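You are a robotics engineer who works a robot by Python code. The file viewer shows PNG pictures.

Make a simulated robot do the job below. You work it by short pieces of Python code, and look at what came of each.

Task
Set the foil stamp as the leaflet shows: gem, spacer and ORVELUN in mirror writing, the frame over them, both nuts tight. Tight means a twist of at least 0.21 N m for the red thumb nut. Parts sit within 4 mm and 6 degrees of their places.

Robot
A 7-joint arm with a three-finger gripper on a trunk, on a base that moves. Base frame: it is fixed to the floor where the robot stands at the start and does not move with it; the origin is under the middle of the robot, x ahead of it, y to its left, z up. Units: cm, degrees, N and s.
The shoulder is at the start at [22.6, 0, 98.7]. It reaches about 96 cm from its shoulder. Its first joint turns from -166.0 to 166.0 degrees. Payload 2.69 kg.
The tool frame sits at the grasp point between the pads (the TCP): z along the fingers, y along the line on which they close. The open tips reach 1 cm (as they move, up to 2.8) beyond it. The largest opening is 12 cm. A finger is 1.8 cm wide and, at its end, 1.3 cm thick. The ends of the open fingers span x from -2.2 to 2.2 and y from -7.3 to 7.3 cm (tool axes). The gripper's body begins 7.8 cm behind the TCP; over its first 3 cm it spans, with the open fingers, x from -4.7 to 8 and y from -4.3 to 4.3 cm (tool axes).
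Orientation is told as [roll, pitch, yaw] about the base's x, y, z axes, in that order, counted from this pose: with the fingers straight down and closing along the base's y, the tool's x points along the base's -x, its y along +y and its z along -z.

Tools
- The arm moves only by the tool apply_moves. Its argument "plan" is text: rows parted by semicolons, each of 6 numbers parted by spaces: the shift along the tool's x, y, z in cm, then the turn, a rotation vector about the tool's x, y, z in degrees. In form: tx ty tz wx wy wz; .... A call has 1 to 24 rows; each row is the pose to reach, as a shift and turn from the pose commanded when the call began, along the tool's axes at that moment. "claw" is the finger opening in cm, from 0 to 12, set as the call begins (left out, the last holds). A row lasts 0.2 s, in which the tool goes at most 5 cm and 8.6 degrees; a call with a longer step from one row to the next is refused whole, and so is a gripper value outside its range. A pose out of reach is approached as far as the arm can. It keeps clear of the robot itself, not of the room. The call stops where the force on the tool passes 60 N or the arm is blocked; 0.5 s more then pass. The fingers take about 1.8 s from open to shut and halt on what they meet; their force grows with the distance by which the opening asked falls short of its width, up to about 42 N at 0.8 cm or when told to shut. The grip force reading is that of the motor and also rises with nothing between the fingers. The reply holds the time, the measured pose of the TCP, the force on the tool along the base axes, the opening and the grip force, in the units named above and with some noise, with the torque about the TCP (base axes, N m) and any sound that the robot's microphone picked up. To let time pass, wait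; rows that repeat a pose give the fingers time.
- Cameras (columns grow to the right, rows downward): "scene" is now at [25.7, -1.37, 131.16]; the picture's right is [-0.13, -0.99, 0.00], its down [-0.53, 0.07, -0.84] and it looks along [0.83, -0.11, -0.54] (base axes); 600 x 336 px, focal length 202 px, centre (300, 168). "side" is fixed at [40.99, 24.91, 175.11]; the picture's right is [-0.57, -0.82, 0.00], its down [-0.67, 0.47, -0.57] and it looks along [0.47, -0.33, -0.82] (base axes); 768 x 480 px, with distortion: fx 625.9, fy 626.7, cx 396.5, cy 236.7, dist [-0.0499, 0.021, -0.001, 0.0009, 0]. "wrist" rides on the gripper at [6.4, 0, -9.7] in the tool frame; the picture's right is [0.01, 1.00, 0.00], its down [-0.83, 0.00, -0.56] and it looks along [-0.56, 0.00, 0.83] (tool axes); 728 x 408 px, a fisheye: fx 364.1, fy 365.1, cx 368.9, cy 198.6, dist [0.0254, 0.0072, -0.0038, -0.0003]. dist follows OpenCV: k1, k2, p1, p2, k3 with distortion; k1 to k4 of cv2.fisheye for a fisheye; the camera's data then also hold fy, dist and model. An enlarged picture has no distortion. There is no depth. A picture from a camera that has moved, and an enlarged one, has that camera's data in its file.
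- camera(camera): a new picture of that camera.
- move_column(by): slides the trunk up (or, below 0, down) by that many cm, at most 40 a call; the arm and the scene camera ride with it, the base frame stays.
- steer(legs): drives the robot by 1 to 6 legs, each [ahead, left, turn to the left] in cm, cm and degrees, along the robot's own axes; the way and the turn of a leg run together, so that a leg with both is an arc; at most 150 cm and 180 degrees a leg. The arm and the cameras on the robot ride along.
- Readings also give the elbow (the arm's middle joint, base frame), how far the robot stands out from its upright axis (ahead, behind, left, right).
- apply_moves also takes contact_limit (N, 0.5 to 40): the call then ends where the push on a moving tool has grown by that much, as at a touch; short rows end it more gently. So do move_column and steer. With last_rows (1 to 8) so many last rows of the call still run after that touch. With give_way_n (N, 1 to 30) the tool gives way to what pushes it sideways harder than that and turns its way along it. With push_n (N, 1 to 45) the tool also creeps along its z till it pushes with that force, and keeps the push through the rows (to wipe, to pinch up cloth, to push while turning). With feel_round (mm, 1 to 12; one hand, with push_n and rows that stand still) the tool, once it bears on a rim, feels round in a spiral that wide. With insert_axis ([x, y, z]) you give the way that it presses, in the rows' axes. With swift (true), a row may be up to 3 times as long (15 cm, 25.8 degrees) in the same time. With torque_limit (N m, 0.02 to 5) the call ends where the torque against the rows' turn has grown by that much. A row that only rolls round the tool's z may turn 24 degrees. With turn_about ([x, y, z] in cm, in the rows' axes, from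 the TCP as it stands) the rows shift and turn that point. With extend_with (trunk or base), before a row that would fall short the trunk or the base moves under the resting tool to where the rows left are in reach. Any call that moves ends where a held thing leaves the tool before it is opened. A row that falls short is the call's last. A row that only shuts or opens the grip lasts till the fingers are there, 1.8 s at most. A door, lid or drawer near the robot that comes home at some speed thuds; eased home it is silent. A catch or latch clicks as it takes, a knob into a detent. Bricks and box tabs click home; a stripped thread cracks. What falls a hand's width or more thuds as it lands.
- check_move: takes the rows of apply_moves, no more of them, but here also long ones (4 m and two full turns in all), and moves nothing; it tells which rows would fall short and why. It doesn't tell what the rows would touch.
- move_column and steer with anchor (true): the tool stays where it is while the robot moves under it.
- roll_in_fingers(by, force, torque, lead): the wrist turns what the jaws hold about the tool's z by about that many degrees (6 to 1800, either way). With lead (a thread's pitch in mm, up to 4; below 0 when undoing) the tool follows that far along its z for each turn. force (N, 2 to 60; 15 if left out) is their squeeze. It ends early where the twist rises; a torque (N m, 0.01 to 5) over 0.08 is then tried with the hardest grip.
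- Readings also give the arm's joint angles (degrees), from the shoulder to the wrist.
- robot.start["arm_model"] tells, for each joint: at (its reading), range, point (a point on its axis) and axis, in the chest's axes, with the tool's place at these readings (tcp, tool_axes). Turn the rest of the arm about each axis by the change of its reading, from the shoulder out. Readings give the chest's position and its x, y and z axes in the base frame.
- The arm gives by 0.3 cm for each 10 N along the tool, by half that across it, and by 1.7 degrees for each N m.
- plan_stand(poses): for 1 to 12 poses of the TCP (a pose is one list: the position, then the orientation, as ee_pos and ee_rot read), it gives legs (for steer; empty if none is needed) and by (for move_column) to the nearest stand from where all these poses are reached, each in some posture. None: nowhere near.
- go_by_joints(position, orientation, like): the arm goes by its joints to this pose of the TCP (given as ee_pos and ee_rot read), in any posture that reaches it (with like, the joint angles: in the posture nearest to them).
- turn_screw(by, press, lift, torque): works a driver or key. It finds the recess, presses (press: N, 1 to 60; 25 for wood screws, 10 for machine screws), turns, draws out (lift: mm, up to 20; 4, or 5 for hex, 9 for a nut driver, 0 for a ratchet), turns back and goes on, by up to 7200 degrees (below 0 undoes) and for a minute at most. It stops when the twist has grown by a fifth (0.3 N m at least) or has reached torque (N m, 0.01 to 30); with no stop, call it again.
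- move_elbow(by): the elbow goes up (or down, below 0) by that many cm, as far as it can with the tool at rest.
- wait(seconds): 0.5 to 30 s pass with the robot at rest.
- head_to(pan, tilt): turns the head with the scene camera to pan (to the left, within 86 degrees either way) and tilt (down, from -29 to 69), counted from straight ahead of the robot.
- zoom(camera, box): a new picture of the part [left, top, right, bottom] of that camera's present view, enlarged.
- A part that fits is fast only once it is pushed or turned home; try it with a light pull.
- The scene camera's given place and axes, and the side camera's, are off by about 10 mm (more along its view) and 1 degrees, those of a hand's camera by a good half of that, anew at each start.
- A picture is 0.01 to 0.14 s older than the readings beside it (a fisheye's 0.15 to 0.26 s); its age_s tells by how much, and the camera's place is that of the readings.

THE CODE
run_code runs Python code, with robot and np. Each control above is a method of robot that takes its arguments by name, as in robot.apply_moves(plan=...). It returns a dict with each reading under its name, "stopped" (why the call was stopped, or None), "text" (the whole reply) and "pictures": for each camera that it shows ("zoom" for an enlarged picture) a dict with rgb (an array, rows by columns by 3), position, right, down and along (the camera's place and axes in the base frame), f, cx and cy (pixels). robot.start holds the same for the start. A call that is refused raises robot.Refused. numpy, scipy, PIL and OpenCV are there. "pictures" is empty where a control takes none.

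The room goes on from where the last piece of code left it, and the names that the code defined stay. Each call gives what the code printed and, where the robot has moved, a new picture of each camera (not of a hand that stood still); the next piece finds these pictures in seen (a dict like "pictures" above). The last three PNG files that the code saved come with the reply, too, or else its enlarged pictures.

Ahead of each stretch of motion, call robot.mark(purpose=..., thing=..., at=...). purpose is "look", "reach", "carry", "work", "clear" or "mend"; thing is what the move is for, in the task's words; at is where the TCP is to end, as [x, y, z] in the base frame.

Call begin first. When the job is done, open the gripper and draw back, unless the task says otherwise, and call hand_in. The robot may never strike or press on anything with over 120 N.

Request:
begin()

```text
The code runs in /workdir/runs/start0.
t: 0.0
ee_pos: [54.27, 17.61, 105.11]
ee_rot: [0.0, -0.1, -0.1]
contact_force: [-0.3, -0.3, -0.1]
moment: [-0.02, -0.03, 0.03]
finger_gap: 12.02
finger_force: 0.1
joint angles: [37.2, 118.0, -59.3, 110.0, -51.9, 105.2, -94.1]
elbow: [49.26, -16.22, 117.41]
trunk travel left (down, up): [-56.4, 4.9]
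robot x, y, heading: [0.25, -0.33, 0.1]
stands out: [59.0, 30.6, 30.6, 30.6]
chest position: [12.55, -0.01, 98.7]
chest axes: [[1.0, 0.0, 0.0], [0.0, 1.0, 0.0], [0.0, 0.0, 1.0]]
head pan, tilt: [-7.7, 32.6]
at 0 s; pictures: scene, wrist, side
```

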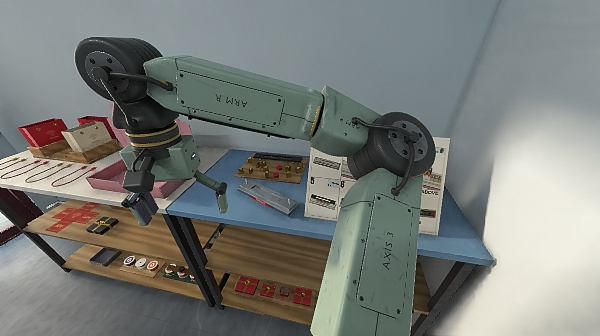

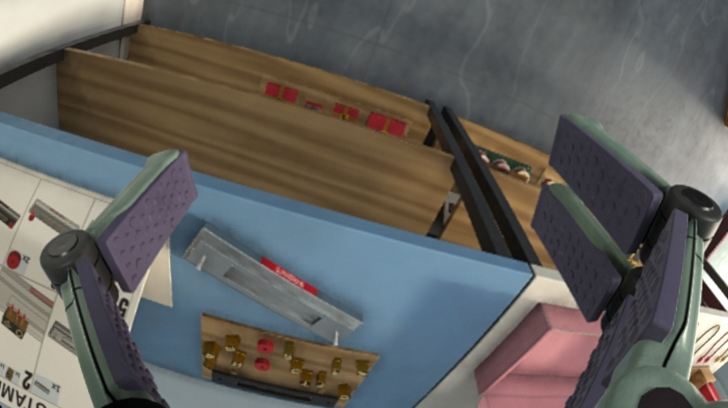

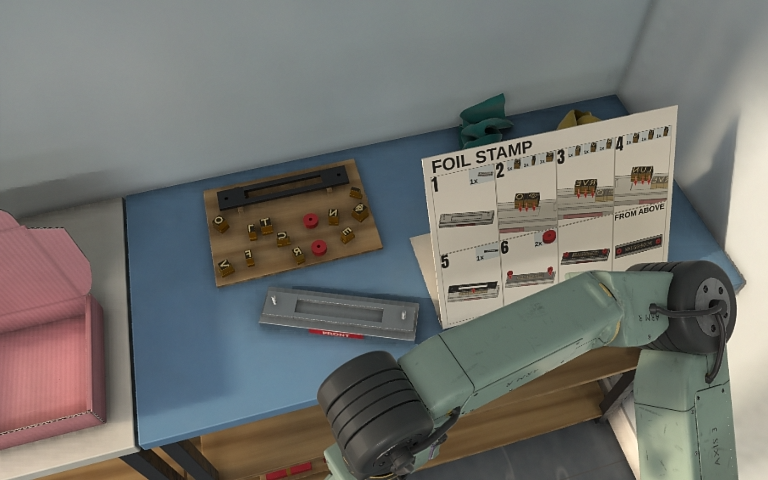

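```python
from PIL import Image
import cv2
def save(p,name):
    Image.fromarray(np.asarray(p['rgb']).astype(np.uint8)).save(name)
def zoom(cam,box,name=None):
    r=robot.zoom(camera=cam,box=box)
    p=r['pictures']['zoom']
    if name: save(p,name)
    return p
p=zoom('side',[415,95,690,335],'a.png')
print({k:(v if k!='rgb' else v.shape) for k,v in p.items()})
p=zoom('side',[195,150,395,295],'b.png')
p=zoom('side',[250,265,430,355],'c.png')
print(robot.start.keys())
print(robot.start['arm_model'])
for k,p in robot.start['pictures'].items(): print(k,{k:(v if k!='rgb' else v.shape) for k,v in p.items()})
```

```text
{'position': array([ 40.99,  24.91, 175.11]), 'right': array([-0.5736, -0.8191,  0.    ]), 'down': array([-0.6715,  0.4702, -0.5726]), 'along': array([ 0.4691, -0.3285, -0.8198]), 'f': 1239.9, 'cx': 71.9, 'cy': 282.9, 'age_s': 0.03, 'rgb': (480, 768, 3)}
dict_keys(['stopped', 'text', 't', 'ee_pos', 'ee_rot', 'contact_force', 'moment', 'finger_gap', 'finger_force', 'joint angles', 'elbow', 'trunk travel left (down, up)', 'robot x, y, heading', 'stands out', 'chest position', 'chest axes', 'head pan, tilt', 'pictures', 'arm_model'])
{'at': [37.23, 117.99, -59.34, 110.03, -51.94, 105.18, -94.15], 'range': [[-164.0, 164.0], [-66.0, 124.0], [-147.0, 147.0], [2.0, 147.0], [-164.0, 164.0], [-115.0, 115.0], [-172.0, 172.0]], 'point': [[10.0, 0.0, 10.0], [10.0, 0.0, 0.0], [17.59, -5.77, 5.07], [36.47, -16.31, 18.49], [40.0, -5.99, 23.61], [41.69, 17.58, 30.03], [41.7, 17.58, 23.03]], 'axis': [[0.0, 0.0, -1.0], [-0.605, -0.7962, 0.0], [0.703, -0.5343, 0.4694], [-0.63, -0.1617, 0.7596], [0.0692, 0.9625, 0.2623], [-0.9974, 0.0718, -0.0003], [0.0003, 0.0005, -1.0]], 'slides': [False, False, False, False, False, False, False], 'tcp': [41.7, 17.59, 6.49], 'tool_axes': [[-1.0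, -0.0005, -0.0003], [-0.0005, 1.0, 0.0005], [0.0003, 0.0005, -1.0]]}
scene {'position': array([ 25.7 ,  -1.37, 131.16]), 'right': array([-0.1343, -0.9909,  0.    ]), 'down': array([-0.5342,  0.0724, -0.8422]), 'along': array([ 0.8346, -0.1131, -0.5391]), 'f': 201.5, 'cx': 300.0, 'cy': 168.0, 'age_s': 0.032, 'rgb': (336, 600, 3)}
wrist {'position': array([ 47.99,  17.74, 114.81]), 'right': array([-0.0063,  1.    ,  0.0018]), 'down': array([0.8313, 0.0042, 0.5559]), 'along': array([ 0.5559,  0.005 , -0.8313]), 'f': 364.1, 'cx': 368.9, 'cy': 198.6, 'fy': 365.1, 'dist': array([ 0.0254,  0.0072, -0.0038, -0.0003]), 'model': 'fisheye', 'age_s': 0.207, 'rgb': (408, 728, 3)}
side {'position': array([ 40.99,  24.91, 175.11]), 'right': array([-0.5736, -0.8191,  0.    ]), 'down': array([-0.6715,  0.4702, -0.5726]), 'along': array([ 0.4691, -0.3285, -0.8198]), 'f': 625.9, 'cx': 396.5, 'cy': 236.7, 'fy': 626.7, 'dist': array([-0.0499,  0.021 , -0.001 ,  0.0009,  0.    ]), 'model': 'radial', 'age_s': 0.03, 'rgb': (480, 768, 3)}
at 0 s; pictures: a.png, b.png, c.png
```

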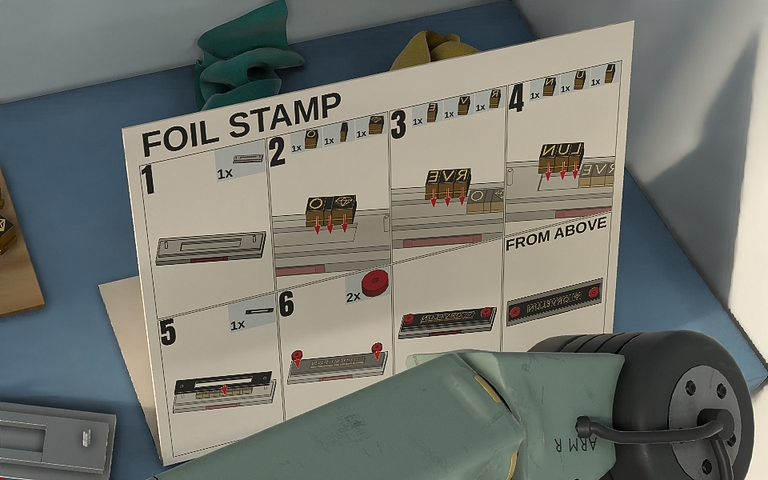

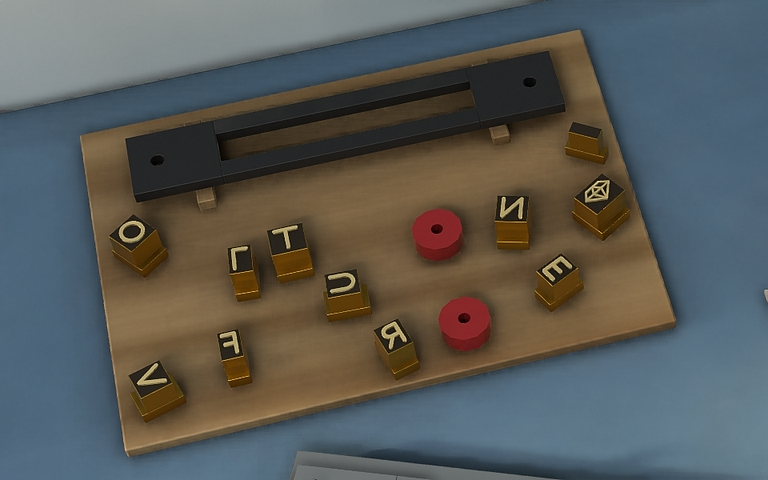

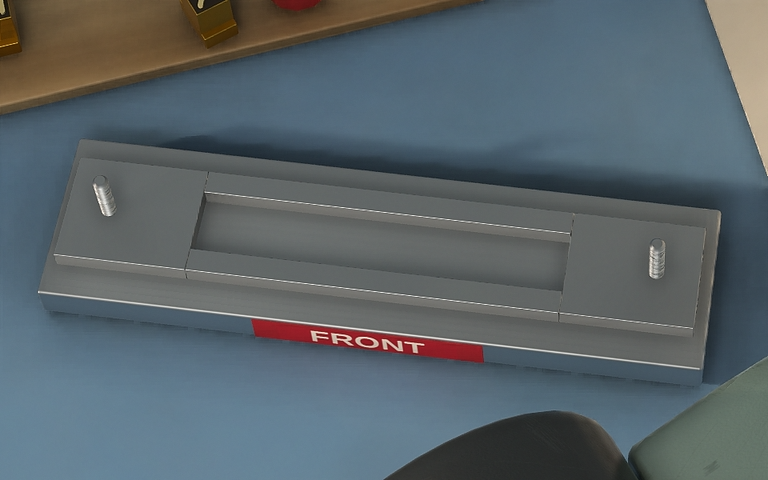

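```python
p=zoom('side',[485,140,565,230],'a.png')
p=zoom('side',[550,120,680,220],'b.png')
p=zoom('side',[605,220,675,270],'c.png')
```

```text
at 0 s; pictures: a.png, b.png, c.png
```

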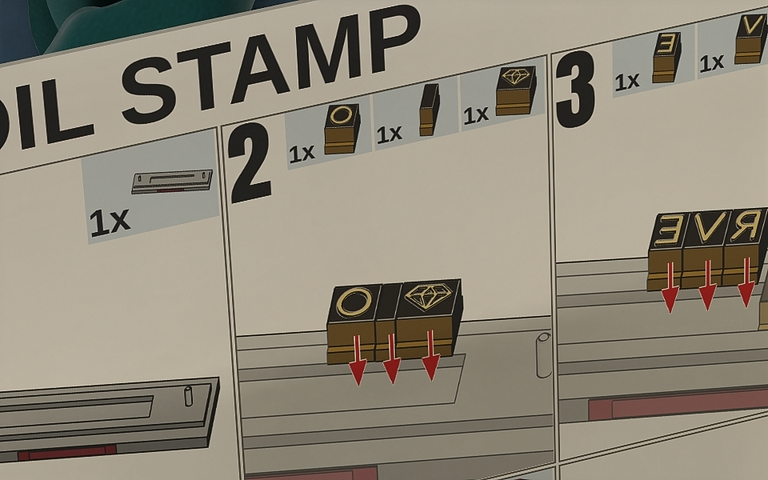

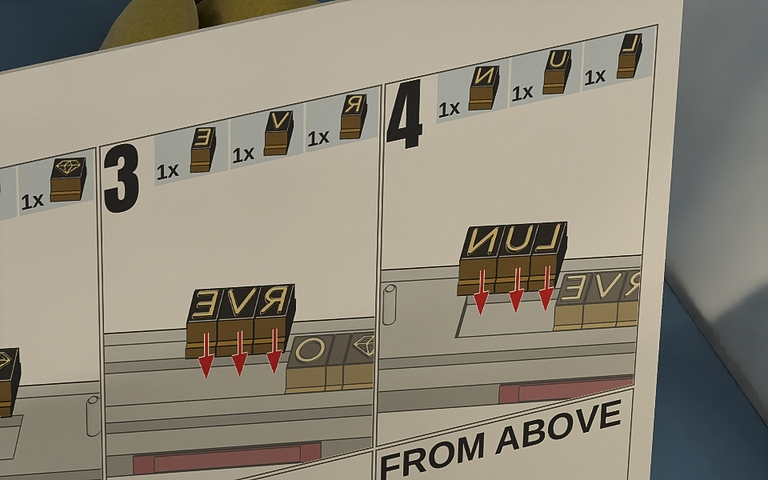

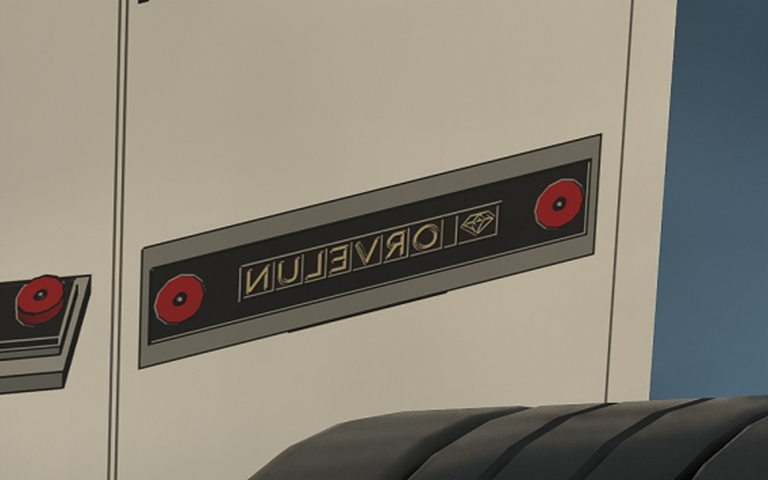

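```python
p=zoom('side',[428,160,508,240],'a.png')
p=zoom('side',[435,240,515,320],'b.png')
p=zoom('side',[495,220,620,300],'c.png')
```

```text
at 0 s; pictures: a.png, b.png, c.png
```

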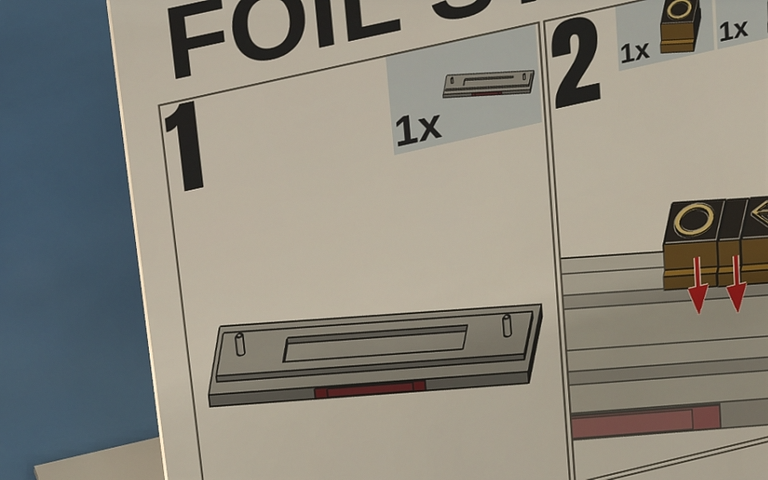

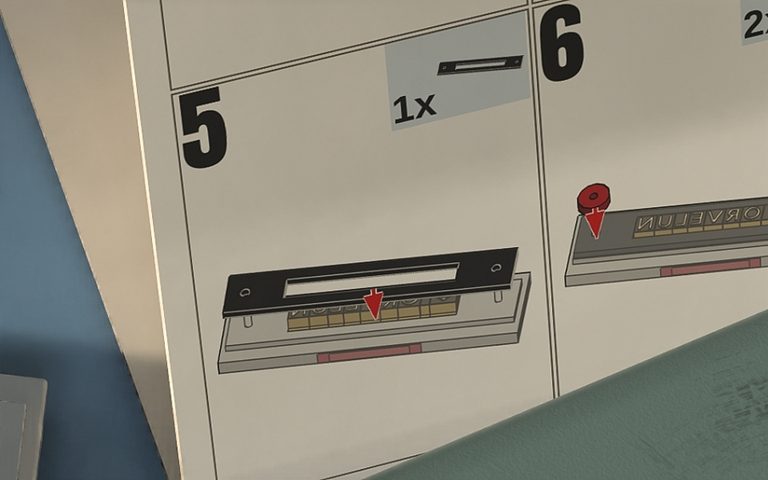

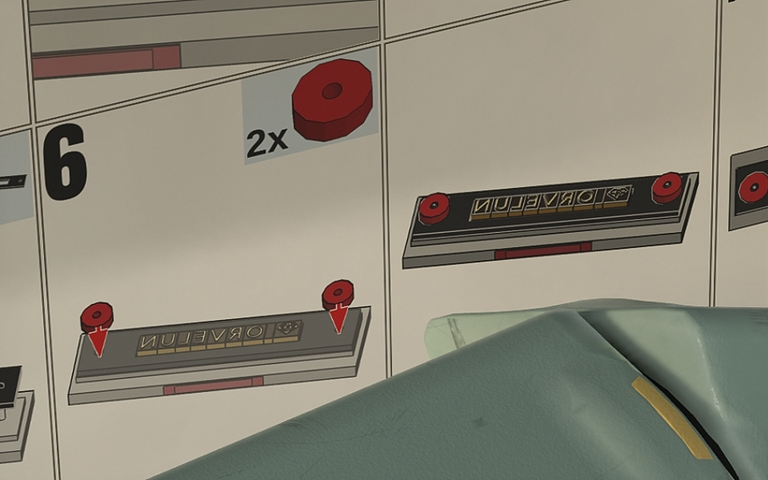

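```python
p=zoom('side',[205,205,305,285],'a.png')
p=zoom('side',[285,180,385,270],'b.png')
p=zoom('scene',[225,145,315,220],'c.png')
```

```text
at 0 s; pictures: a.png, b.png, c.png
```

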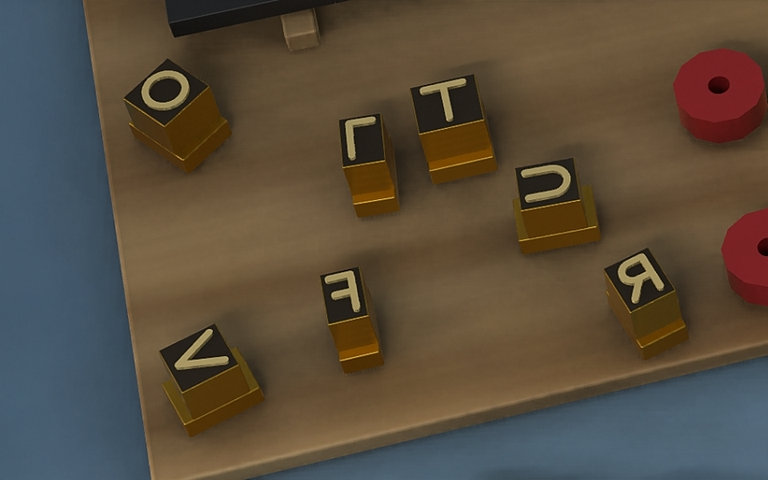

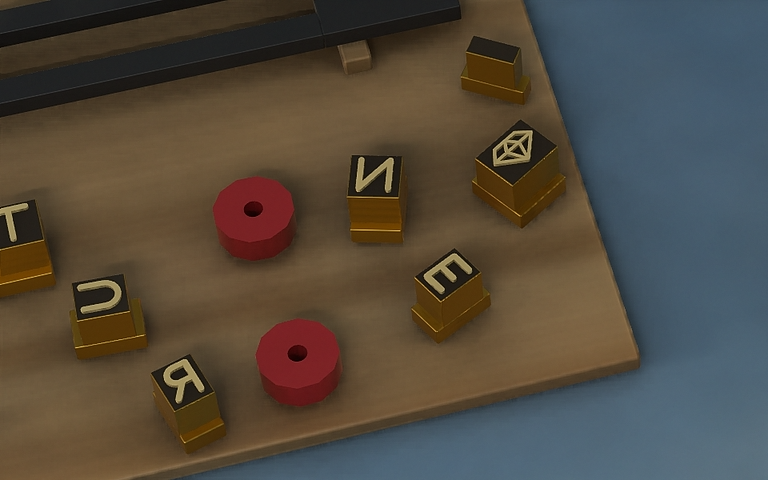

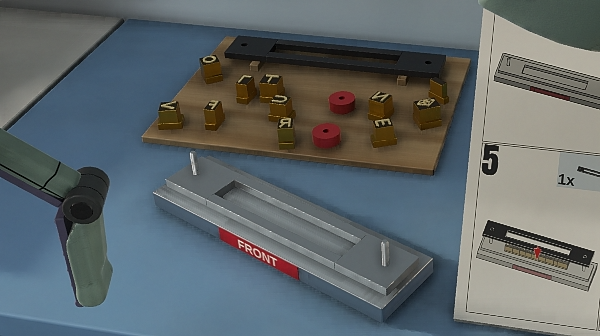

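```python
p=zoom('wrist',[190,305,390,408],'a.png')
p=zoom('wrist',[175,220,375,345],'b.png')
p=zoom('side',[500,150,560,180],'c.png')
```

```text
at 0 s; pictures: a.png, b.png, c.png
```

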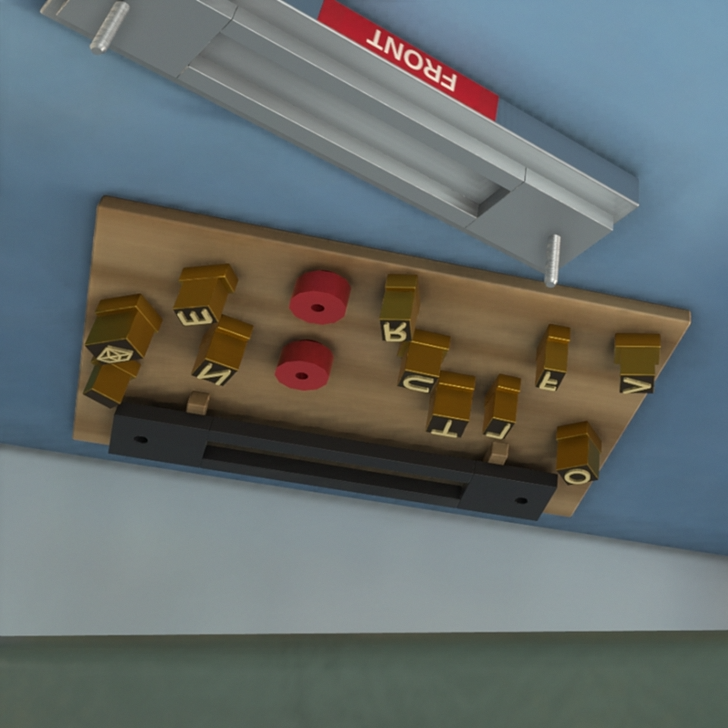

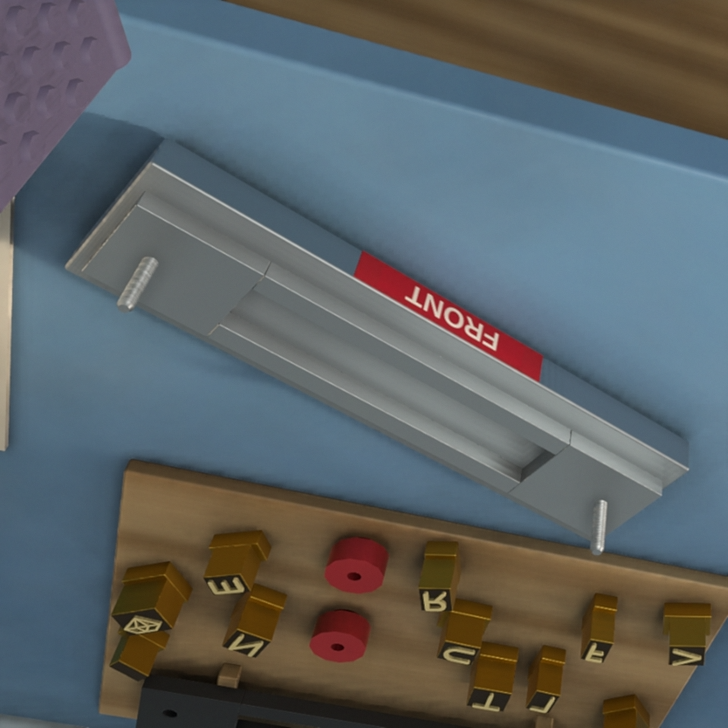

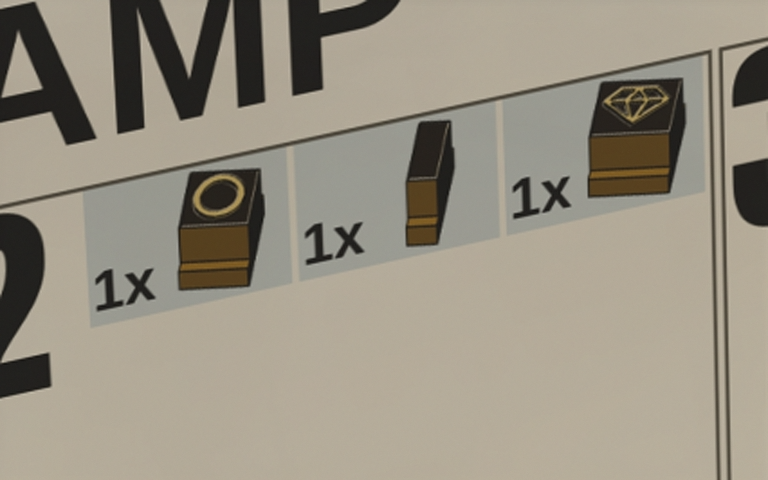

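```python
import pickle
from scipy.spatial.transform import Rotation as Rot
PIC={}
state={'last':robot.start}
def Z(key,cam,box,name=None):
    r=robot.zoom(camera=cam,box=box)
    p=dict(r['pictures']['zoom']); p['cam']=cam; p['box']=box
    p['ee_pos']=np.array(r.get('ee_pos',state['last']['ee_pos'])); p['ee_rot']=np.array(r.get('ee_rot',state['last']['ee_rot']))
    PIC[key]=p
    if name: save(p,name)
    return p,r
def info(p): return {k:(v if k!='rgb' else v.shape) for k,v in p.items()}
p,r=Z('w0_hold','wrist',[175,220,375,345],'a.png'); print(info(p)); print(r.keys()); print(r['text'])
p,r=Z('w0_tray','wrist',[190,305,390,408]); print(info(p))
p,r=Z('s0_hold','side',[250,265,430,355],'b.png'); print(info(p))
p,r=Z('s0_tray','side',[195,150,395,295]); print(info(p))
p,r=Z('c0','scene',[225,145,315,220],'c.png'); print(info(p))
```

```text
{'position': array([ 47.99,  17.74, 114.81]), 'right': array([-0.0063,  1.    ,  0.0018]), 'down': array([0.8313, 0.0042, 0.5559]), 'along': array([ 0.5559,  0.005 , -0.8313]), 'f': 1145.1, 'cx': 707.9, 'cy': 63.8, 'age_s': 0.207, 'rgb': (728, 728, 3), 'cam': 'wrist', 'box': [175, 220, 375, 345], 'ee_pos': array([ 54.27,  17.61, 105.11]), 'ee_rot': array([ 0. , -0.1, -0.1])}
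dict_keys(['stopped', 'text', '3.15 times; it has an f, cx and cy of its own', 'pictures'])
3.15 times; it has an f, cx and cy of its own
{'position': array([ 47.99,  17.74, 114.81]), 'right': array([-0.0063,  1.    ,  0.0018]), 'down': array([0.8313, 0.0042, 0.5559]), 'along': array([ 0.5559,  0.005 , -0.8313]), 'f': 1098.0, 'cx': 656.7, 'cy': -183.9, 'age_s': 0.207, 'rgb': (728, 728, 3), 'cam': 'wrist', 'box': [190, 305, 390, 408], 'ee_pos': array([ 54.27,  17.61, 105.11]), 'ee_rot': array([ 0. , -0.1, -0.1])}
{'position': array([ 40.99,  24.91, 175.11]), 'right': array([-0.5736, -0.8191,  0.    ]), 'down': array([-0.6715,  0.4702, -0.5726]), 'along': array([ 0.4691, -0.3285, -0.8198]), 'f': 2658.5, 'cx': 625.6, 'cy': -72.4, 'age_s': 0.03, 'rgb': (480, 768, 3), 'cam': 'side', 'box': [250, 265, 430, 355], 'ee_pos': array([ 54.27,  17.61, 105.11]), 'ee_rot': array([ 0. , -0.1, -0.1])}
{'position': array([ 40.99,  24.91, 175.11]), 'right': array([-0.5736, -0.8191,  0.    ]), 'down': array([-0.6715,  0.4702, -0.5726]), 'along': array([ 0.4691, -0.3285, -0.8198]), 'f': 2062.2, 'cx': 720.5, 'cy': 286.5, 'age_s': 0.03, 'rgb': (480, 768, 3), 'cam': 'side', 'box': [195, 150, 395, 295], 'ee_pos': array([ 54.27,  17.61, 105.11]), 'ee_rot': array([ 0. , -0.1, -0.1])}
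{'position': array([ 25.7 ,  -1.37, 131.16]), 'right': array([-0.1343, -0.9909,  0.    ]), 'down': array([-0.5342,  0.0724, -0.8422]), 'along': array([ 0.8346, -0.1131, -0.5391]), 'f': 902.6, 'cx': 434.4, 'cy': 103.0, 'age_s': 0.032, 'rgb': (336, 600, 3), 'cam': 'scene', 'box': [225, 145, 315, 220], 'ee_pos': array([ 54.27,  17.61, 105.11]), 'ee_rot': array([ 0. , -0.1, -0.1])}
at 0 s; pictures: a.png, b.png, c.png
```

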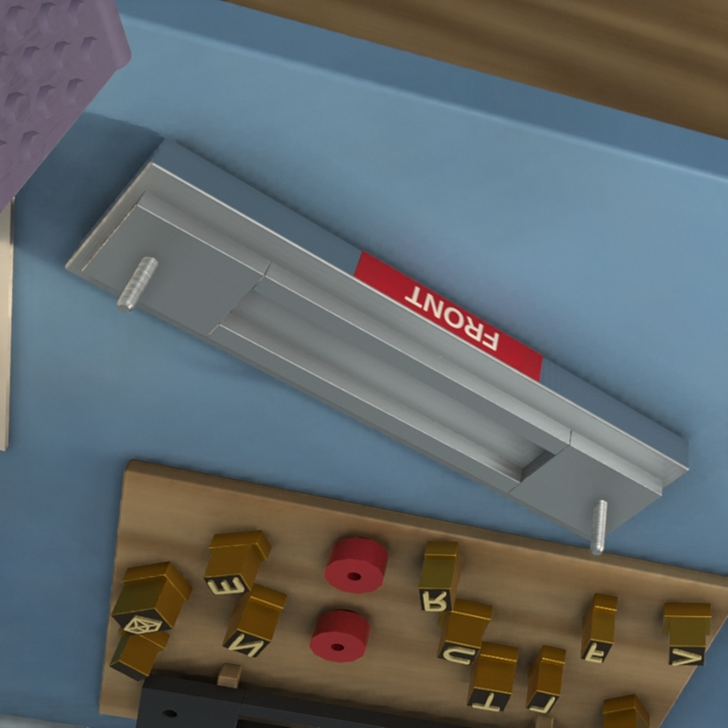

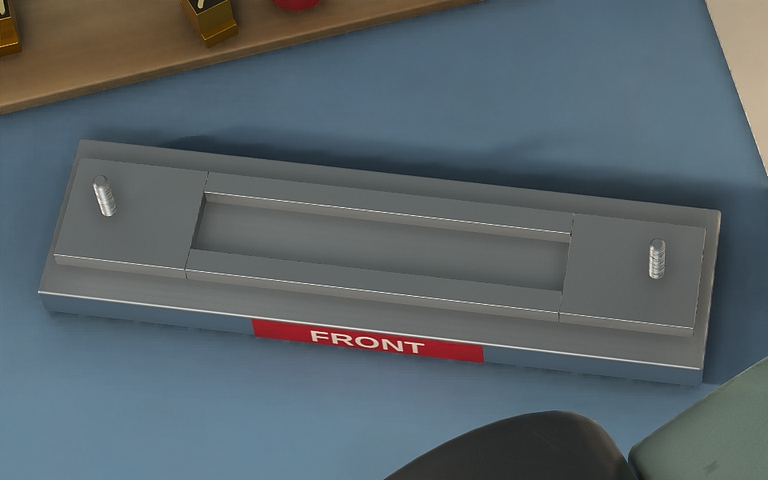

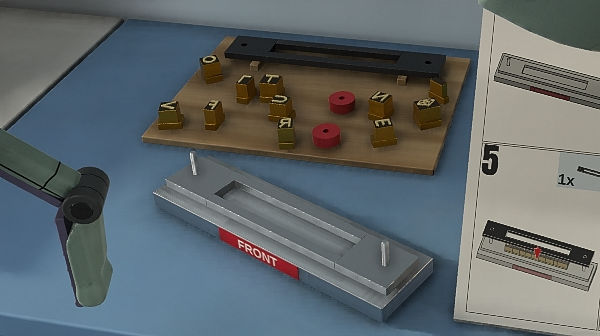

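```python
def ray(p,uv):
    d=p['along']+p['right']*(uv[0]-p['cx'])/p['f']+p['down']*(uv[1]-p['cy'])/p.get('fy',p['f'])
    return np.array(p['position'],float), d/np.linalg.norm(d)
def tri(obs,rayf=ray):
    A=np.zeros((3,3));b=np.zeros(3);R=[]
    for k,uv in obs:
        o,d=rayf(PIC[k],uv); M=np.eye(3)-np.outer(d,d); A+=M;b+=M@o;R.append((o,M))
    X=np.linalg.solve(A,b)
    return X,[round(float(np.linalg.norm(M@(X-o))),2) for o,M in R]
np.set_printoptions(precision=3,suppress=True,linewidth=150)
obs={
'studL_top':[('w0_hold',(597,549)),('s0_hold',(100,180)),('c0',(192,153))],
'studR_top':[('w0_hold',(125,304)),('s0_hold',(658,243)),('c0',(385,242))],
'baseFL':[('w0_hold',(689,469)),('s0_hold',(39,292)),('c0',(152,192))],
'baseFR':[('w0_hold',(151,162)),('s0_hold',(703,369)),('c0',(384,305))],
'baseBR':[('w0_hold',(66,266)),('s0_hold',(721,211)),('c0',(433,258))],
'nut1':[('w0_tray',(317,307)),('s0_tray',(464,318)),('c0',(326,131))],
'nut2':[('w0_tray',(301,376)),('s0_tray',(436,229)),('c0',(342,98))],
'frL':[('w0_tray',(521,500)),('s0_tray',(157,160)),('c0',(245,43))],
'frR':[('w0_tray',(140,439)),('s0_tray',(530,82)),('c0',(427,59))],
'trayFL':[('w0_tray',(690,323)),('s0_tray',(126,451)),('c0',(141,138))],
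'trayFR':[('w0_tray',(98,206)),('s0_tray',(676,321)),('c0',(435,170))],
'gem':[('w0_tray',(115,353)),('s0_tray',(598,190)),('c0',(428,102))],
'O':[('w0_tray',(577,477)),('s0_tray',(132,231)),('c0',(209,60))],
'V':[('w0_tray',(636,385)),('s0_tray',(151,376)),('c0',(169,106))],
}
for k,o in obs.items(): print(k,*tri(o))
```

```text
studL_top [96.17  12.225 82.545] [0.9, 0.32, 0.61]
studR_top [80.838 -4.729 82.663] [0.11, 0.19, 0.11]
baseFL [95.058 16.324 79.116] [0.97, 0.39, 0.6]
baseFR [76.753 -4.079 79.334] [0.2, 0.27, 0.38]
baseBR [81.88  -8.75  79.513] [0.15, 0.25, 0.12]
nut1 [101.991  -0.294  80.106] [0.76, 0.18, 0.63]
nut2 [108.053  -2.139  80.292] [0.92, 0.16, 0.81]
frL [121.65    8.914  80.483] [1.27, 0.21, 1.08]
frR [113.62  -12.116  81.09 ] [0.75, 0.13, 0.7]
trayFL [106.123  19.088  78.33 ] [1.25, 0.35, 0.94]
trayFR [ 95.877 -10.642  78.549] [0.54, 0.27, 0.48]
gem [104.402 -11.02   81.232] [0.74, 0.2, 0.68]
O [117.105  12.594  81.192] [1.33, 0.25, 1.13]
V [107.94   16.066  80.871] [1.26, 0.34, 0.95]
at 0 s; pictures: none, as the robot has not moved
```

```python
p,r=Z('s0_all','side',[100,60,768,480],'a.png')
p,r=Z('c0_all','scene',[150,120,510,336],'b.png')
p,r=Z('w0_all','wrist',[0,0,728,408],'c.png');print(info(p))
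```

```text
{'position': array([ 47.99,  17.74, 114.81]), 'right': array([-0.006,  1.   ,  0.002]), 'down': array([0.831, 0.004, 0.556]), 'along': array([ 0.556,  0.005, -0.831]), 'f': 188.7, 'cx': 404.7, 'cy': 323.1, 'age_s': 0.207, 'rgb': (728, 728, 3), 'cam': 'wrist', 'box': [0, 0, 728, 408], 'ee_pos': array([ 54.27,  17.61, 105.11]), 'ee_rot': array([ 0. , -0.1, -0.1])}
at 0 s; pictures: a.png, b.png, c.png
```

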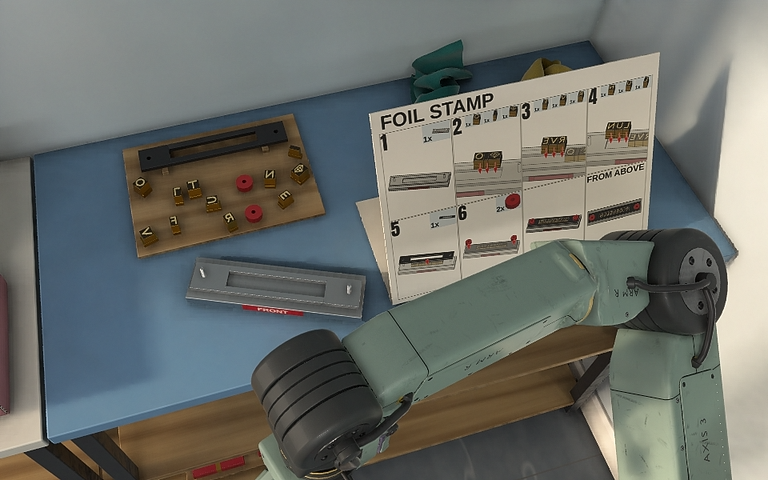

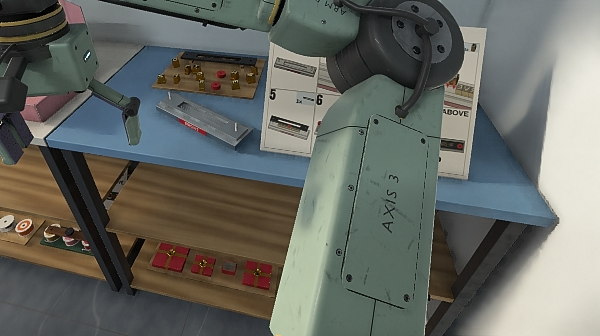

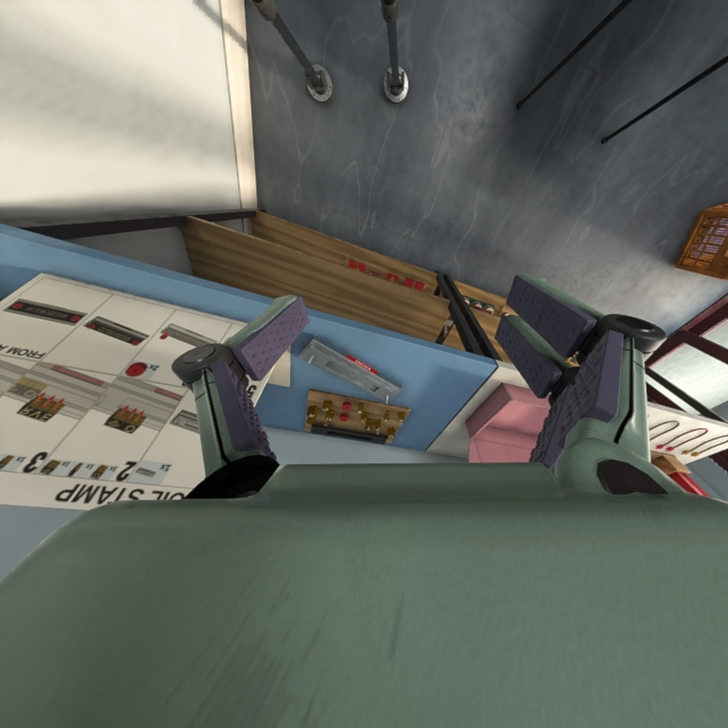

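```python
def onz(k,uv,z,rayf=ray):
    o,d=rayf(PIC[k],uv); return o+d*(z-o[2])/d[2]
print('tableFL',*tri([('s0_all',(48,440)),('c0_all',(45,139)),('w0_all',(498,366))]))
print('tableFR',*tri([('s0_all',(738,254)),('c0_all',(559,219))]))
print('tableBL',*tri([('s0_all',(33,156)),('c0_all',(145,46)),('w0_all',(426,449))]))
print('leaf BL',*tri([('s0_all',(393,304)),('c0_all',(260,150))]))
print('leaf TR',*tri([('s0_all',(660,53)),('c0_all',(487,28))]))
print('leaf BR',*tri([('w0_all',(41,273)),('c0_all',(467,179))]))
for uv in [(48,440),(250,385),(738,254),(33,156),(590,41),(356,202),(393,304)]: print(uv,onz('s0_all',uv,77.5))
for z in (100,105,110): print(z,onz('s0_all',(370,113),z))
for uv in [(319,83),(396,84),(519,105),(604,141),(257,209),(245,0)]: print(uv,onz('w0_all',uv,0))
```

```text
tableFL [86.445 41.759 78.356] [0.5, 1.29, 1.71]
tableFR [ 51.336 -59.376  79.367] [0.35, 0.35]
tableBL [135.982  25.735  77.437] [0.84, 1.23, 1.8]
leaf BL [76.43 -9.74 77.63] [0.07, 0.07]
leaf TR [ 75.726 -54.398 105.745] [0.01, 0.01]
leaf BR [ 59.856 -47.642  81.492] [0.09, 0.09]
(48, 440) [87.16  41.503 77.5  ]
(250, 385) [77.99  14.873 77.5  ]
(738, 254) [ 51.678 -60.599  77.5  ]
(33, 156) [136.139  24.906  77.5  ]
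(590, 41) [100.272 -77.874  77.5  ]
(356, 202) [ 95.216 -16.203  77.5  ]
(393, 304) [76.445 -9.711 77.5  ]
100 [ 94.149 -17.407 100.   ]
105 [ 90.61 -14.59 105.  ]
110 [ 87.072 -11.773 110.   ]
(319, 83) [ 10.777 -16.157   0.   ]
(396, 84) [10.825 14.269  0.   ]
(519, 105) [16.126 64.972  0.   ]
(604, 141) [ 26.725 106.599   0.   ]
(257, 209) [ 53.704 -58.902   0.   ]
(245, 0) [ -7.474 -36.846   0.   ]
at 0 s; pictures: none, as the robot has not moved
```

```python
p,r=Z('s0_a','side',[325,182,389,226],'a.png');print(r['text'])
p,r=Z('s0_b','side',[255,280,345,336],'b.png');print(r['text'])
p,r=Z('s0_c','side',[340,290,430,346],'c.png');print(r['text'])
```

```text
10.92 times; it has an f, cx and cy of its own
8.47 times; it has an f, cx and cy of its own
8.52 times; it has an f, cx and cy of its own
at 0 s; pictures: a.png, b.png, c.png
```

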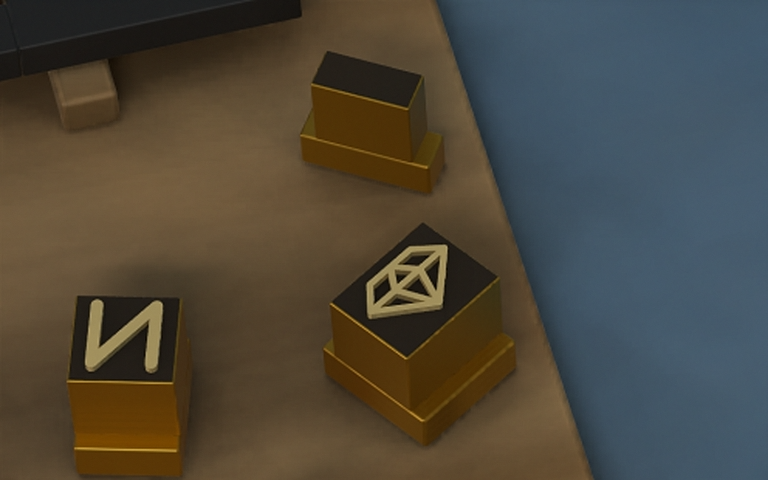

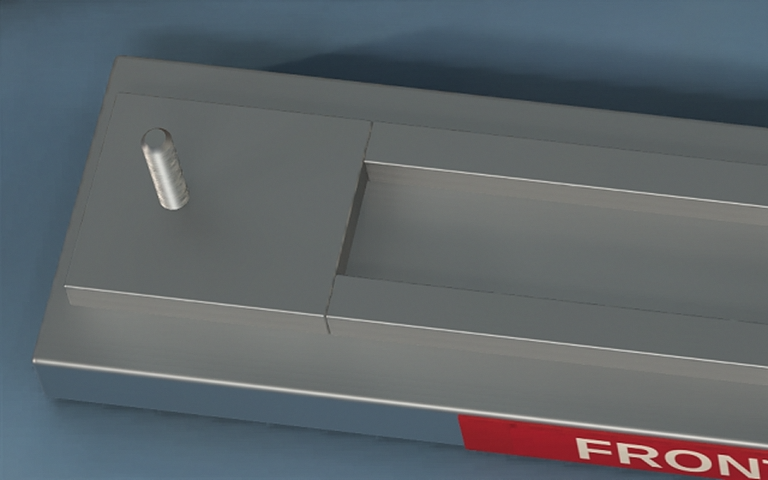

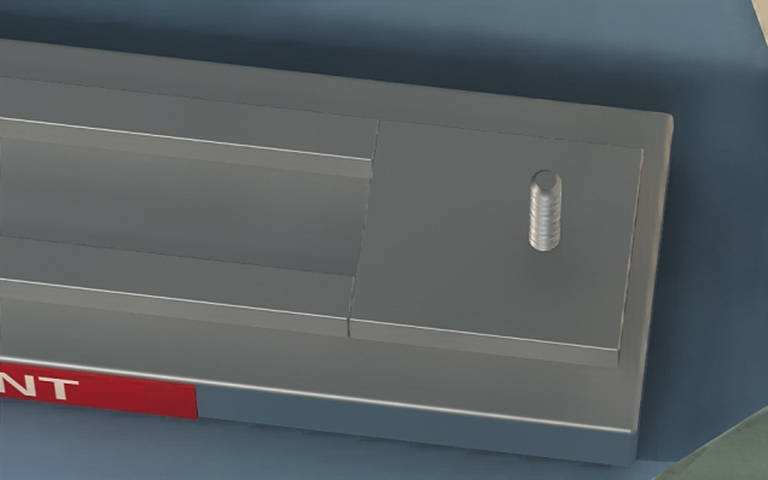

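```python
Z('s0_A','side',[205,205,305,285]);Z('s0_B','side',[285,180,385,270])
from scipy.optimize import least_squares
# rough joint fit of the three cameras + holder
P={}
SIG={}
def addp(n,v,s=None): P[n]=float(v); SIG[n]=(float(v),s)
for c,(st,sr) in {'side':(1.0,1.0),'scene':(1.0,1.0),'wrist':(0.5,0.55)}.items():
    for i in range(3): addp(f'{c}_t{i}',0,st); addp(f'{c}_r{i}',0,sr)
def campose(p,P):
    c=p['cam']; R=np.array([p['right'],p['down'],p['along']]).T
    U,_,Vt=np.linalg.svd(R); R=U@Vt
    o=np.array(p['position'],float)+R@np.array([P[f'{c}_t{i}'] for i in range(3)])
    R=R@Rot.from_rotvec([P[f'{c}_r{i}'] for i in range(3)],degrees=True).as_matrix()
    s=p.get('st')
    if s and f'{s}_t0' in P:
        dR=Rot.from_rotvec([P[f'{s}_r{i}'] for i in range(3)],degrees=True).as_matrix()
        o=p['ee_pos']+dR@(o-p['ee_pos'])+np.array([P[f'{s}_t{i}'] for i in range(3)]); R=dR@R
    return o,R
def proj(p,X,P):
    o,R=campose(p,P); q=(np.atleast_2d(X)-o)@R
    return np.c_[p['cx']+p['f']*q[:,0]/q[:,2],p['cy']+p['f']*q[:,1]/q[:,2]]
def rayc(p,uv):
    o,R=campose(p,P); d=R@np.array([(uv[0]-p['cx'])/p['f'],(uv[1]-p['cy'])/p['f'],1]); return o,d/np.linalg.norm(d)
def Rz(a): return Rot.from_euler('z',a,degrees=True).as_matrix()
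# object frames: x to the row's right, y = letter up, a = yaw of x axis
for n,v in dict(H_x=88.5,H_y=3.7,H_z=80.2,H_a=-132.1,H_bl=13.7,H_bw=3.5,H_pl=13.2,H_pw=2.3,H_sl=7.6,H_sw=1.25,H_ph=.8,H_bh=1.6,H_st=11.4,H_sh=2.5).items(): addp(n,v)
def Hpt(name,P):
    k,c=name.split('_'); sx=-1 if 'L' in c else 1; sy=-1 if 'F' in c else 1
    l={'bt':(P['H_bl'],P['H_bw'],-P['H_ph']),'bb':(P['H_bl'],P['H_bw'],-P['H_ph']-P['H_bh']),'pt':(P['H_pl'],P['H_pw'],0),'pb':(P['H_pl'],P['H_pw'],-P['H_ph']),
       'st':(P['H_sl'],P['H_sw'],0),'sb':(P['H_sl'],P['H_sw'],-P['H_ph']),'mt':(P['H_sl'],P['H_pw'],0),'mb':(P['H_sl'],P['H_pw'],-P['H_ph']),'ut':(P['H_st'],0,P['H_sh']),'ub':(P['H_st'],0,0)}[k]
    return np.array([P['H_x'],P['H_y'],P['H_z']])+Rz(P['H_a'])@(np.array(l)*[sx,sy,1])
addp('T_z',78.5);addp('T_h',2.5);addp('T_d',1.7);addp('T_fd',2.3);addp('T_fh',.8);addp('sp_dh',0)
def Tpt(n,name,P):
    k,c=name.split('_'); sx=-1 if 'L' in c else (1 if 'R' in c else 0); sy=-1 if 'F' in c else (1 if 'B' in c else 0)
    h=P['T_h']+(P['sp_dh'] if n=='sp' else 0)
    l={'t':(P['T_d']/2,h),'s':(P['T_d']/2,P['T_fh']),'f':(P['T_fd']/2,P['T_fh']),'b':(P['T_fd']/2,0)}[k]
    return np.array([P[n+'_x'],P[n+'_y'],P['T_z']])+Rz(P[n+'_a'])@np.array([sx*P[n+'_w']/2,sy*l[0],l[1]])
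def pt(o,name,P):
    if o=='H': return Hpt(name,P)
    if o=='free': return np.array([P[name+'_'+a] for a in 'xyz'])
    return Tpt(o,name,P)
OB=[]
def ob(k,o,**kw):
    for n,uv in kw.items(): OB.append((k,o,n,np.array(uv,float)))
ob('s0_b','H',bt_BL=(116,56),bt_FL=(33,360),bb_FL=(48,399),pt_BL=(118,93),pt_FL=(65,286),pb_FL=(71,305),st_BL=(364,161),st_FL=(336,274),sb_BL=(369,180),mt_BL=(372,122),mt_FL=(326,316),ub_L=(175,198),ut_L=(154,138))
ob('s0_c','H',bt_BR=(674,114),bt_FR=(637,431),bb_FR=(635,466),pt_BR=(643,149),pt_FR=(618,350),pb_FR=(618,368),st_BR=(372,160),st_FR=(355,276),mt_BR=(379,120),mt_FR=(348,319),mb_FR=(350,337),ut_R=(546,180),ub_R=(544,239))
ob('w0_hold','H',ut_L=(597,550),ut_R=(124,305),bt_FL=(689,469),bt_FR=(151,162),bt_BR=(66,266),bb_FR=(165,138),bb_FL=(688,439),pt_FR=(139,204),pt_FL=(662,492),mt_FR=(267,277),mt_FL=(570,443),st_FL=(555,455),st_BL=(521,482),st_BR=(220,324),mt_BL=(508,492),mt_BR=(208,335),pt_BR=(82,272))
ob('c0','H',ut_L=(192,152),ut_R=(385,241),bt_FL=(152,192),bt_FR=(384,305),bt_BR=(433,258),bb_FR=(384,323))
tops={ # BL,BR,FR,FL
'O':('s0_A',[(169,59),(208,88),(163,127),(124,98)]),
'L':('s0_A',[(386,161),(342,166),(339,116),(381,113)]),
'T':('s0_A',[(410,86),(473,74),(483,119),(418,131)]),
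'U':('s0_A',[(520,209),(515,164),(573,158),(580,200)]),
'F':('s0_A',[(320,275),(358,267),(368,313),(328,321)]),
'R':('s0_A',[(604,264),(648,248),(675,291),(630,309)]),
'V':('s0_A',[(215,324),(239,363),(183,392),(160,350)]),
'sp':('s0_a',[(311,83),(328,51),(424,74),(408,108)]),
'gem':('s0_a',[(331,303),(423,223),(500,278),(407,357)]),
'N':('s0_a',[(77,295),(182,298),(174,381),(68,380)]),
'E':('s0_B',[(440,301),(414,278),(456,249),(482,272)])}
tops['TT']=tops.pop('T')
for n,(k,c) in tops.items():
    X=np.array([onz(k,uv,81) for uv in c]); m=X.mean(0); r=(X[1]+X[2]-X[0]-X[3])/2
    addp(n+'_x',m[0]);addp(n+'_y',m[1]);addp(n+'_a',np.degrees(np.arctan2(r[1],r[0])));addp(n+'_w',np.linalg.norm(r))
    ob(k,n,t_BL=c[0],t_BR=c[1],t_FR=c[2],t_FL=c[3])
ob('s0_a','sp',f_BL=(301,135),f_FL=(428,168),f_FR=(443,136),b_FL=(430,193),b_BL=(304,161),s_FL=(412,163))
ob('s0_a','gem',f_BL=(324,347),f_FL=(423,421),f_FR=(514,340),b_FL=(425,446),s_FL=(411,411),b_FR=(515,367))
ob('s0_a','N',f_FL=(74,448),f_FR=(179,450),b_FR=(182,476),b_FL=(78,473))
ob('s0_A','U',f_BL=(517,240),f_FL=(596,227),b_BL=(520,254),b_FL=(599,240))
for n,a,b in [('gem',(115,352),(428,102)),('O',(577,476),(209,60)),('V',(636,385),(169,106)),('R',(396,331),(285,124)),('E',(194,316),(384,126)),('N',(214,372),(380,98))]:
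    ob('w0_tray',n,t_C=a); ob('c0',n,t_C=b)
for n in ['nut1','nut2','frL','frR','trayFL','trayFR']:
    X,_=tri(obs[n])
    for a,v in zip('xyz',X): addp(n+'_'+a,v)
    for k,uv in obs[n]: OB.append((k,'free',n,np.array(uv,float)))
def solve(names=None,OBS=None,verbose=True):
    names=names or list(P); OBS=OBS or OB
    byk={}
    for o in OBS: byk.setdefault(o[0],[]).append(o)
    def res(x):
        Q=dict(P);Q.update(zip(names,x)); r=[]
        for k,l in byk.items():
            r.append((proj(PIC[k],np.array([pt(o[1],o[2],Q) for o in l]),Q)-np.array([o[3] for o in l])).ravel()/PIC[k].get('sig',1.0))
        r.append([(Q[n]-SIG[n][0])/SIG[n][1] for n in names if SIG[n][1]])
        return np.concatenate(r)
    s=least_squares(res,[P[n] for n in names],loss='soft_l1',f_scale=2.0,x_scale=1.0)
    P.update(zip(names,map(float,s.x)))
    sd=np.sqrt(np.diag(np.linalg.pinv(s.jac.T@s.jac)))
    if verbose:
        for k,l in byk.items():
            e=proj(PIC[k],np.array([pt(o[1],o[2],P) for o in l]),P)-np.array([o[3] for o in l])
            print(k,'rms',round(float(np.sqrt((e**2).mean())),2),[(o[1],o[2],ee.round(1).tolist()) for o,ee in zip(l,e) if np.abs(ee).max()>2.5])
    return dict(zip(names,sd))
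sd=solve()
print(', '.join(f'{n}={P[n]:.2f}±{sd[n]:.2f}' for n in P))
print(sum(P[n+'_w'] for n in ['gem','sp','O','R','V','E','L','U','N']),2*P['H_sl'])
```

```text
s0_b rms 0.82 []
s0_c rms 0.64 []
w0_hold rms 1.21 [('H', 'bb_FR', [3.1, -2.2])]
c0 rms 1.15 [('H', 'bt_FR', [-1.3, 3.0]), ('E', 't_C', [-0.9, -3.5])]
s0_A rms 0.93 [('L', 't_FR', [0.3, 2.7])]
s0_a rms 0.54 []
s0_B rms 0.76 []
w0_tray rms 0.59 []
s0_tray rms 0.28 []
side_t0=0.13±0.49, side_r0=-0.43±0.24, side_t1=0.79±0.66, side_r1=-0.01±0.28, side_t2=-0.15±0.88, side_r2=-0.30±0.37, scene_t0=-1.14±0.62, scene_r0=0.88±0.28, scene_t1=0.74±0.55, scene_r1=-0.62±0.41, scene_t2=-1.47±0.60, scene_r2=0.38±0.30, wrist_t0=-0.39±0.46, wrist_r0=0.46±0.20, wrist_t1=0.46±0.48, wrist_r1=0.41±0.28, wrist_t2=0.21±0.49, wrist_r2=0.16±0.38, H_x=85.11±0.87, H_y=5.31±0.60, H_z=83.35±0.91, H_a=-131.87±0.45, H_bl=12.85±0.23, H_bw=3.39±0.06, H_pl=12.37±0.22, H_pw=2.15±0.04, H_sl=7.23±0.13, H_sw=1.25±0.02, H_ph=0.80±0.02, H_bh=1.60±0.05, H_st=10.72±0.19, H_sh=2.37±0.05, T_z=81.79±0.96, T_h=2.23±0.04, T_d=1.74±0.03, T_fd=2.31±0.04, T_fh=0.72±0.02, sp_dh=0.02±0.02, O_x=112.47±1.30, O_y=13.73±0.71, O_a=-163.27±1.01, O_w=1.71±0.05, L_x=107.62±1.22, L_y=9.69±0.69, L_a=65.54±1.05, L_w=1.26±0.04, U_x=103.12±1.15, U_y=5.95±0.69, U_a=-23.55±0.75, U_w=1.60±0.05, F_x=103.01±1.15, F_y=12.66±0.66, F_a=-108.45±0.98, F_w=1.12±0.04, R_x=98.65±1.08, R_y=5.37±0.67, R_a=-95.46±1.03, R_w=1.37±0.04, V_x=103.43±1.15, V_y=17.02±0.66, V_a=178.22±0.90, V_w=1.62±0.05, sp_x=104.51±1.20, sp_y=-10.37±0.83, sp_a=-52.68±0.59, sp_w=0.75±0.02, gem_x=100.30±1.12, gem_y=-8.61±0.79, gem_a=-76.31±0.52, gem_w=2.22±0.04, N_x=102.17±1.15, N_y=-4.11±0.75, N_a=-126.23±0.55, N_w=1.75±0.03, E_x=97.30±1.07, E_y=-3.98±0.73, E_a=7.48±1.11, E_w=1.30±0.05, TT_x=107.40±1.22, TT_y=7.01±0.70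, TT_a=-109.98±0.89, TT_w=1.91±0.05, nut1_x=97.98±1.08, nut1_y=1.51±0.69, nut1_z=83.17±0.94, nut2_x=103.88±1.18, nut2_y=-0.24±0.73, nut2_z=83.24±0.95, frL_x=116.92±1.40, frL_y=10.27±0.75, frL_z=83.29±0.96, frR_x=109.74±1.29, frR_y=-9.90±0.85, frR_z=83.43±0.97, trayFL_x=101.72±1.13, trayFL_y=19.81±0.65, trayFL_z=81.73±0.96, trayFR_x=92.32±1.00, trayFR_y=-8.26±0.76, trayFR_z=81.57±0.97
13.57589100708503 14.457098085151797
at 0 s; pictures: 028_zoom.png, 029_zoom.png
```

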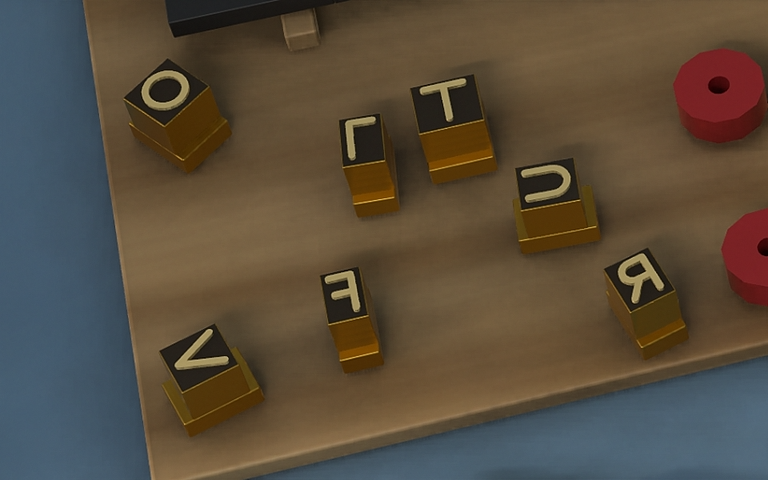

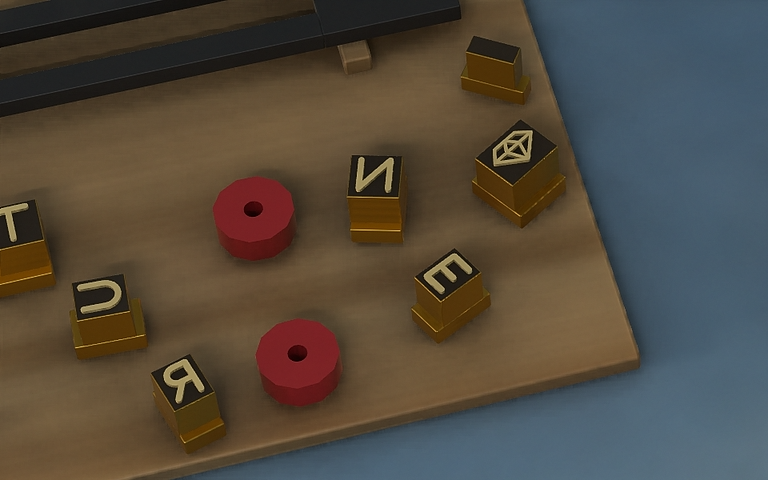

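```python
Z('w0_f2','wrist',[500,95,728,335],'a.png');Z('w0_f1','wrist',[30,130,220,320],'b.png')
p,r=Z('leaf','side',[605,220,675,270])
src=np.float32([(143,248),(602,134),(594,254),(139,368)])
S=55
W_,H_=26.6,7.0
dst=np.float32([(0,0),(W_*S,0),(W_*S,H_*S),(0,H_*S)])+20
im=cv2.warpPerspective(np.asarray(p['rgb']),cv2.getPerspectiveTransform(src,dst),(int(W_*S)+40,int(H_*S)+40),flags=cv2.INTER_CUBIC)
Image.fromarray(np.clip(im*1.5,0,255).astype(np.uint8)).save('c.png')
```

```text
at 0 s; pictures: a.png, b.png, c.png
```

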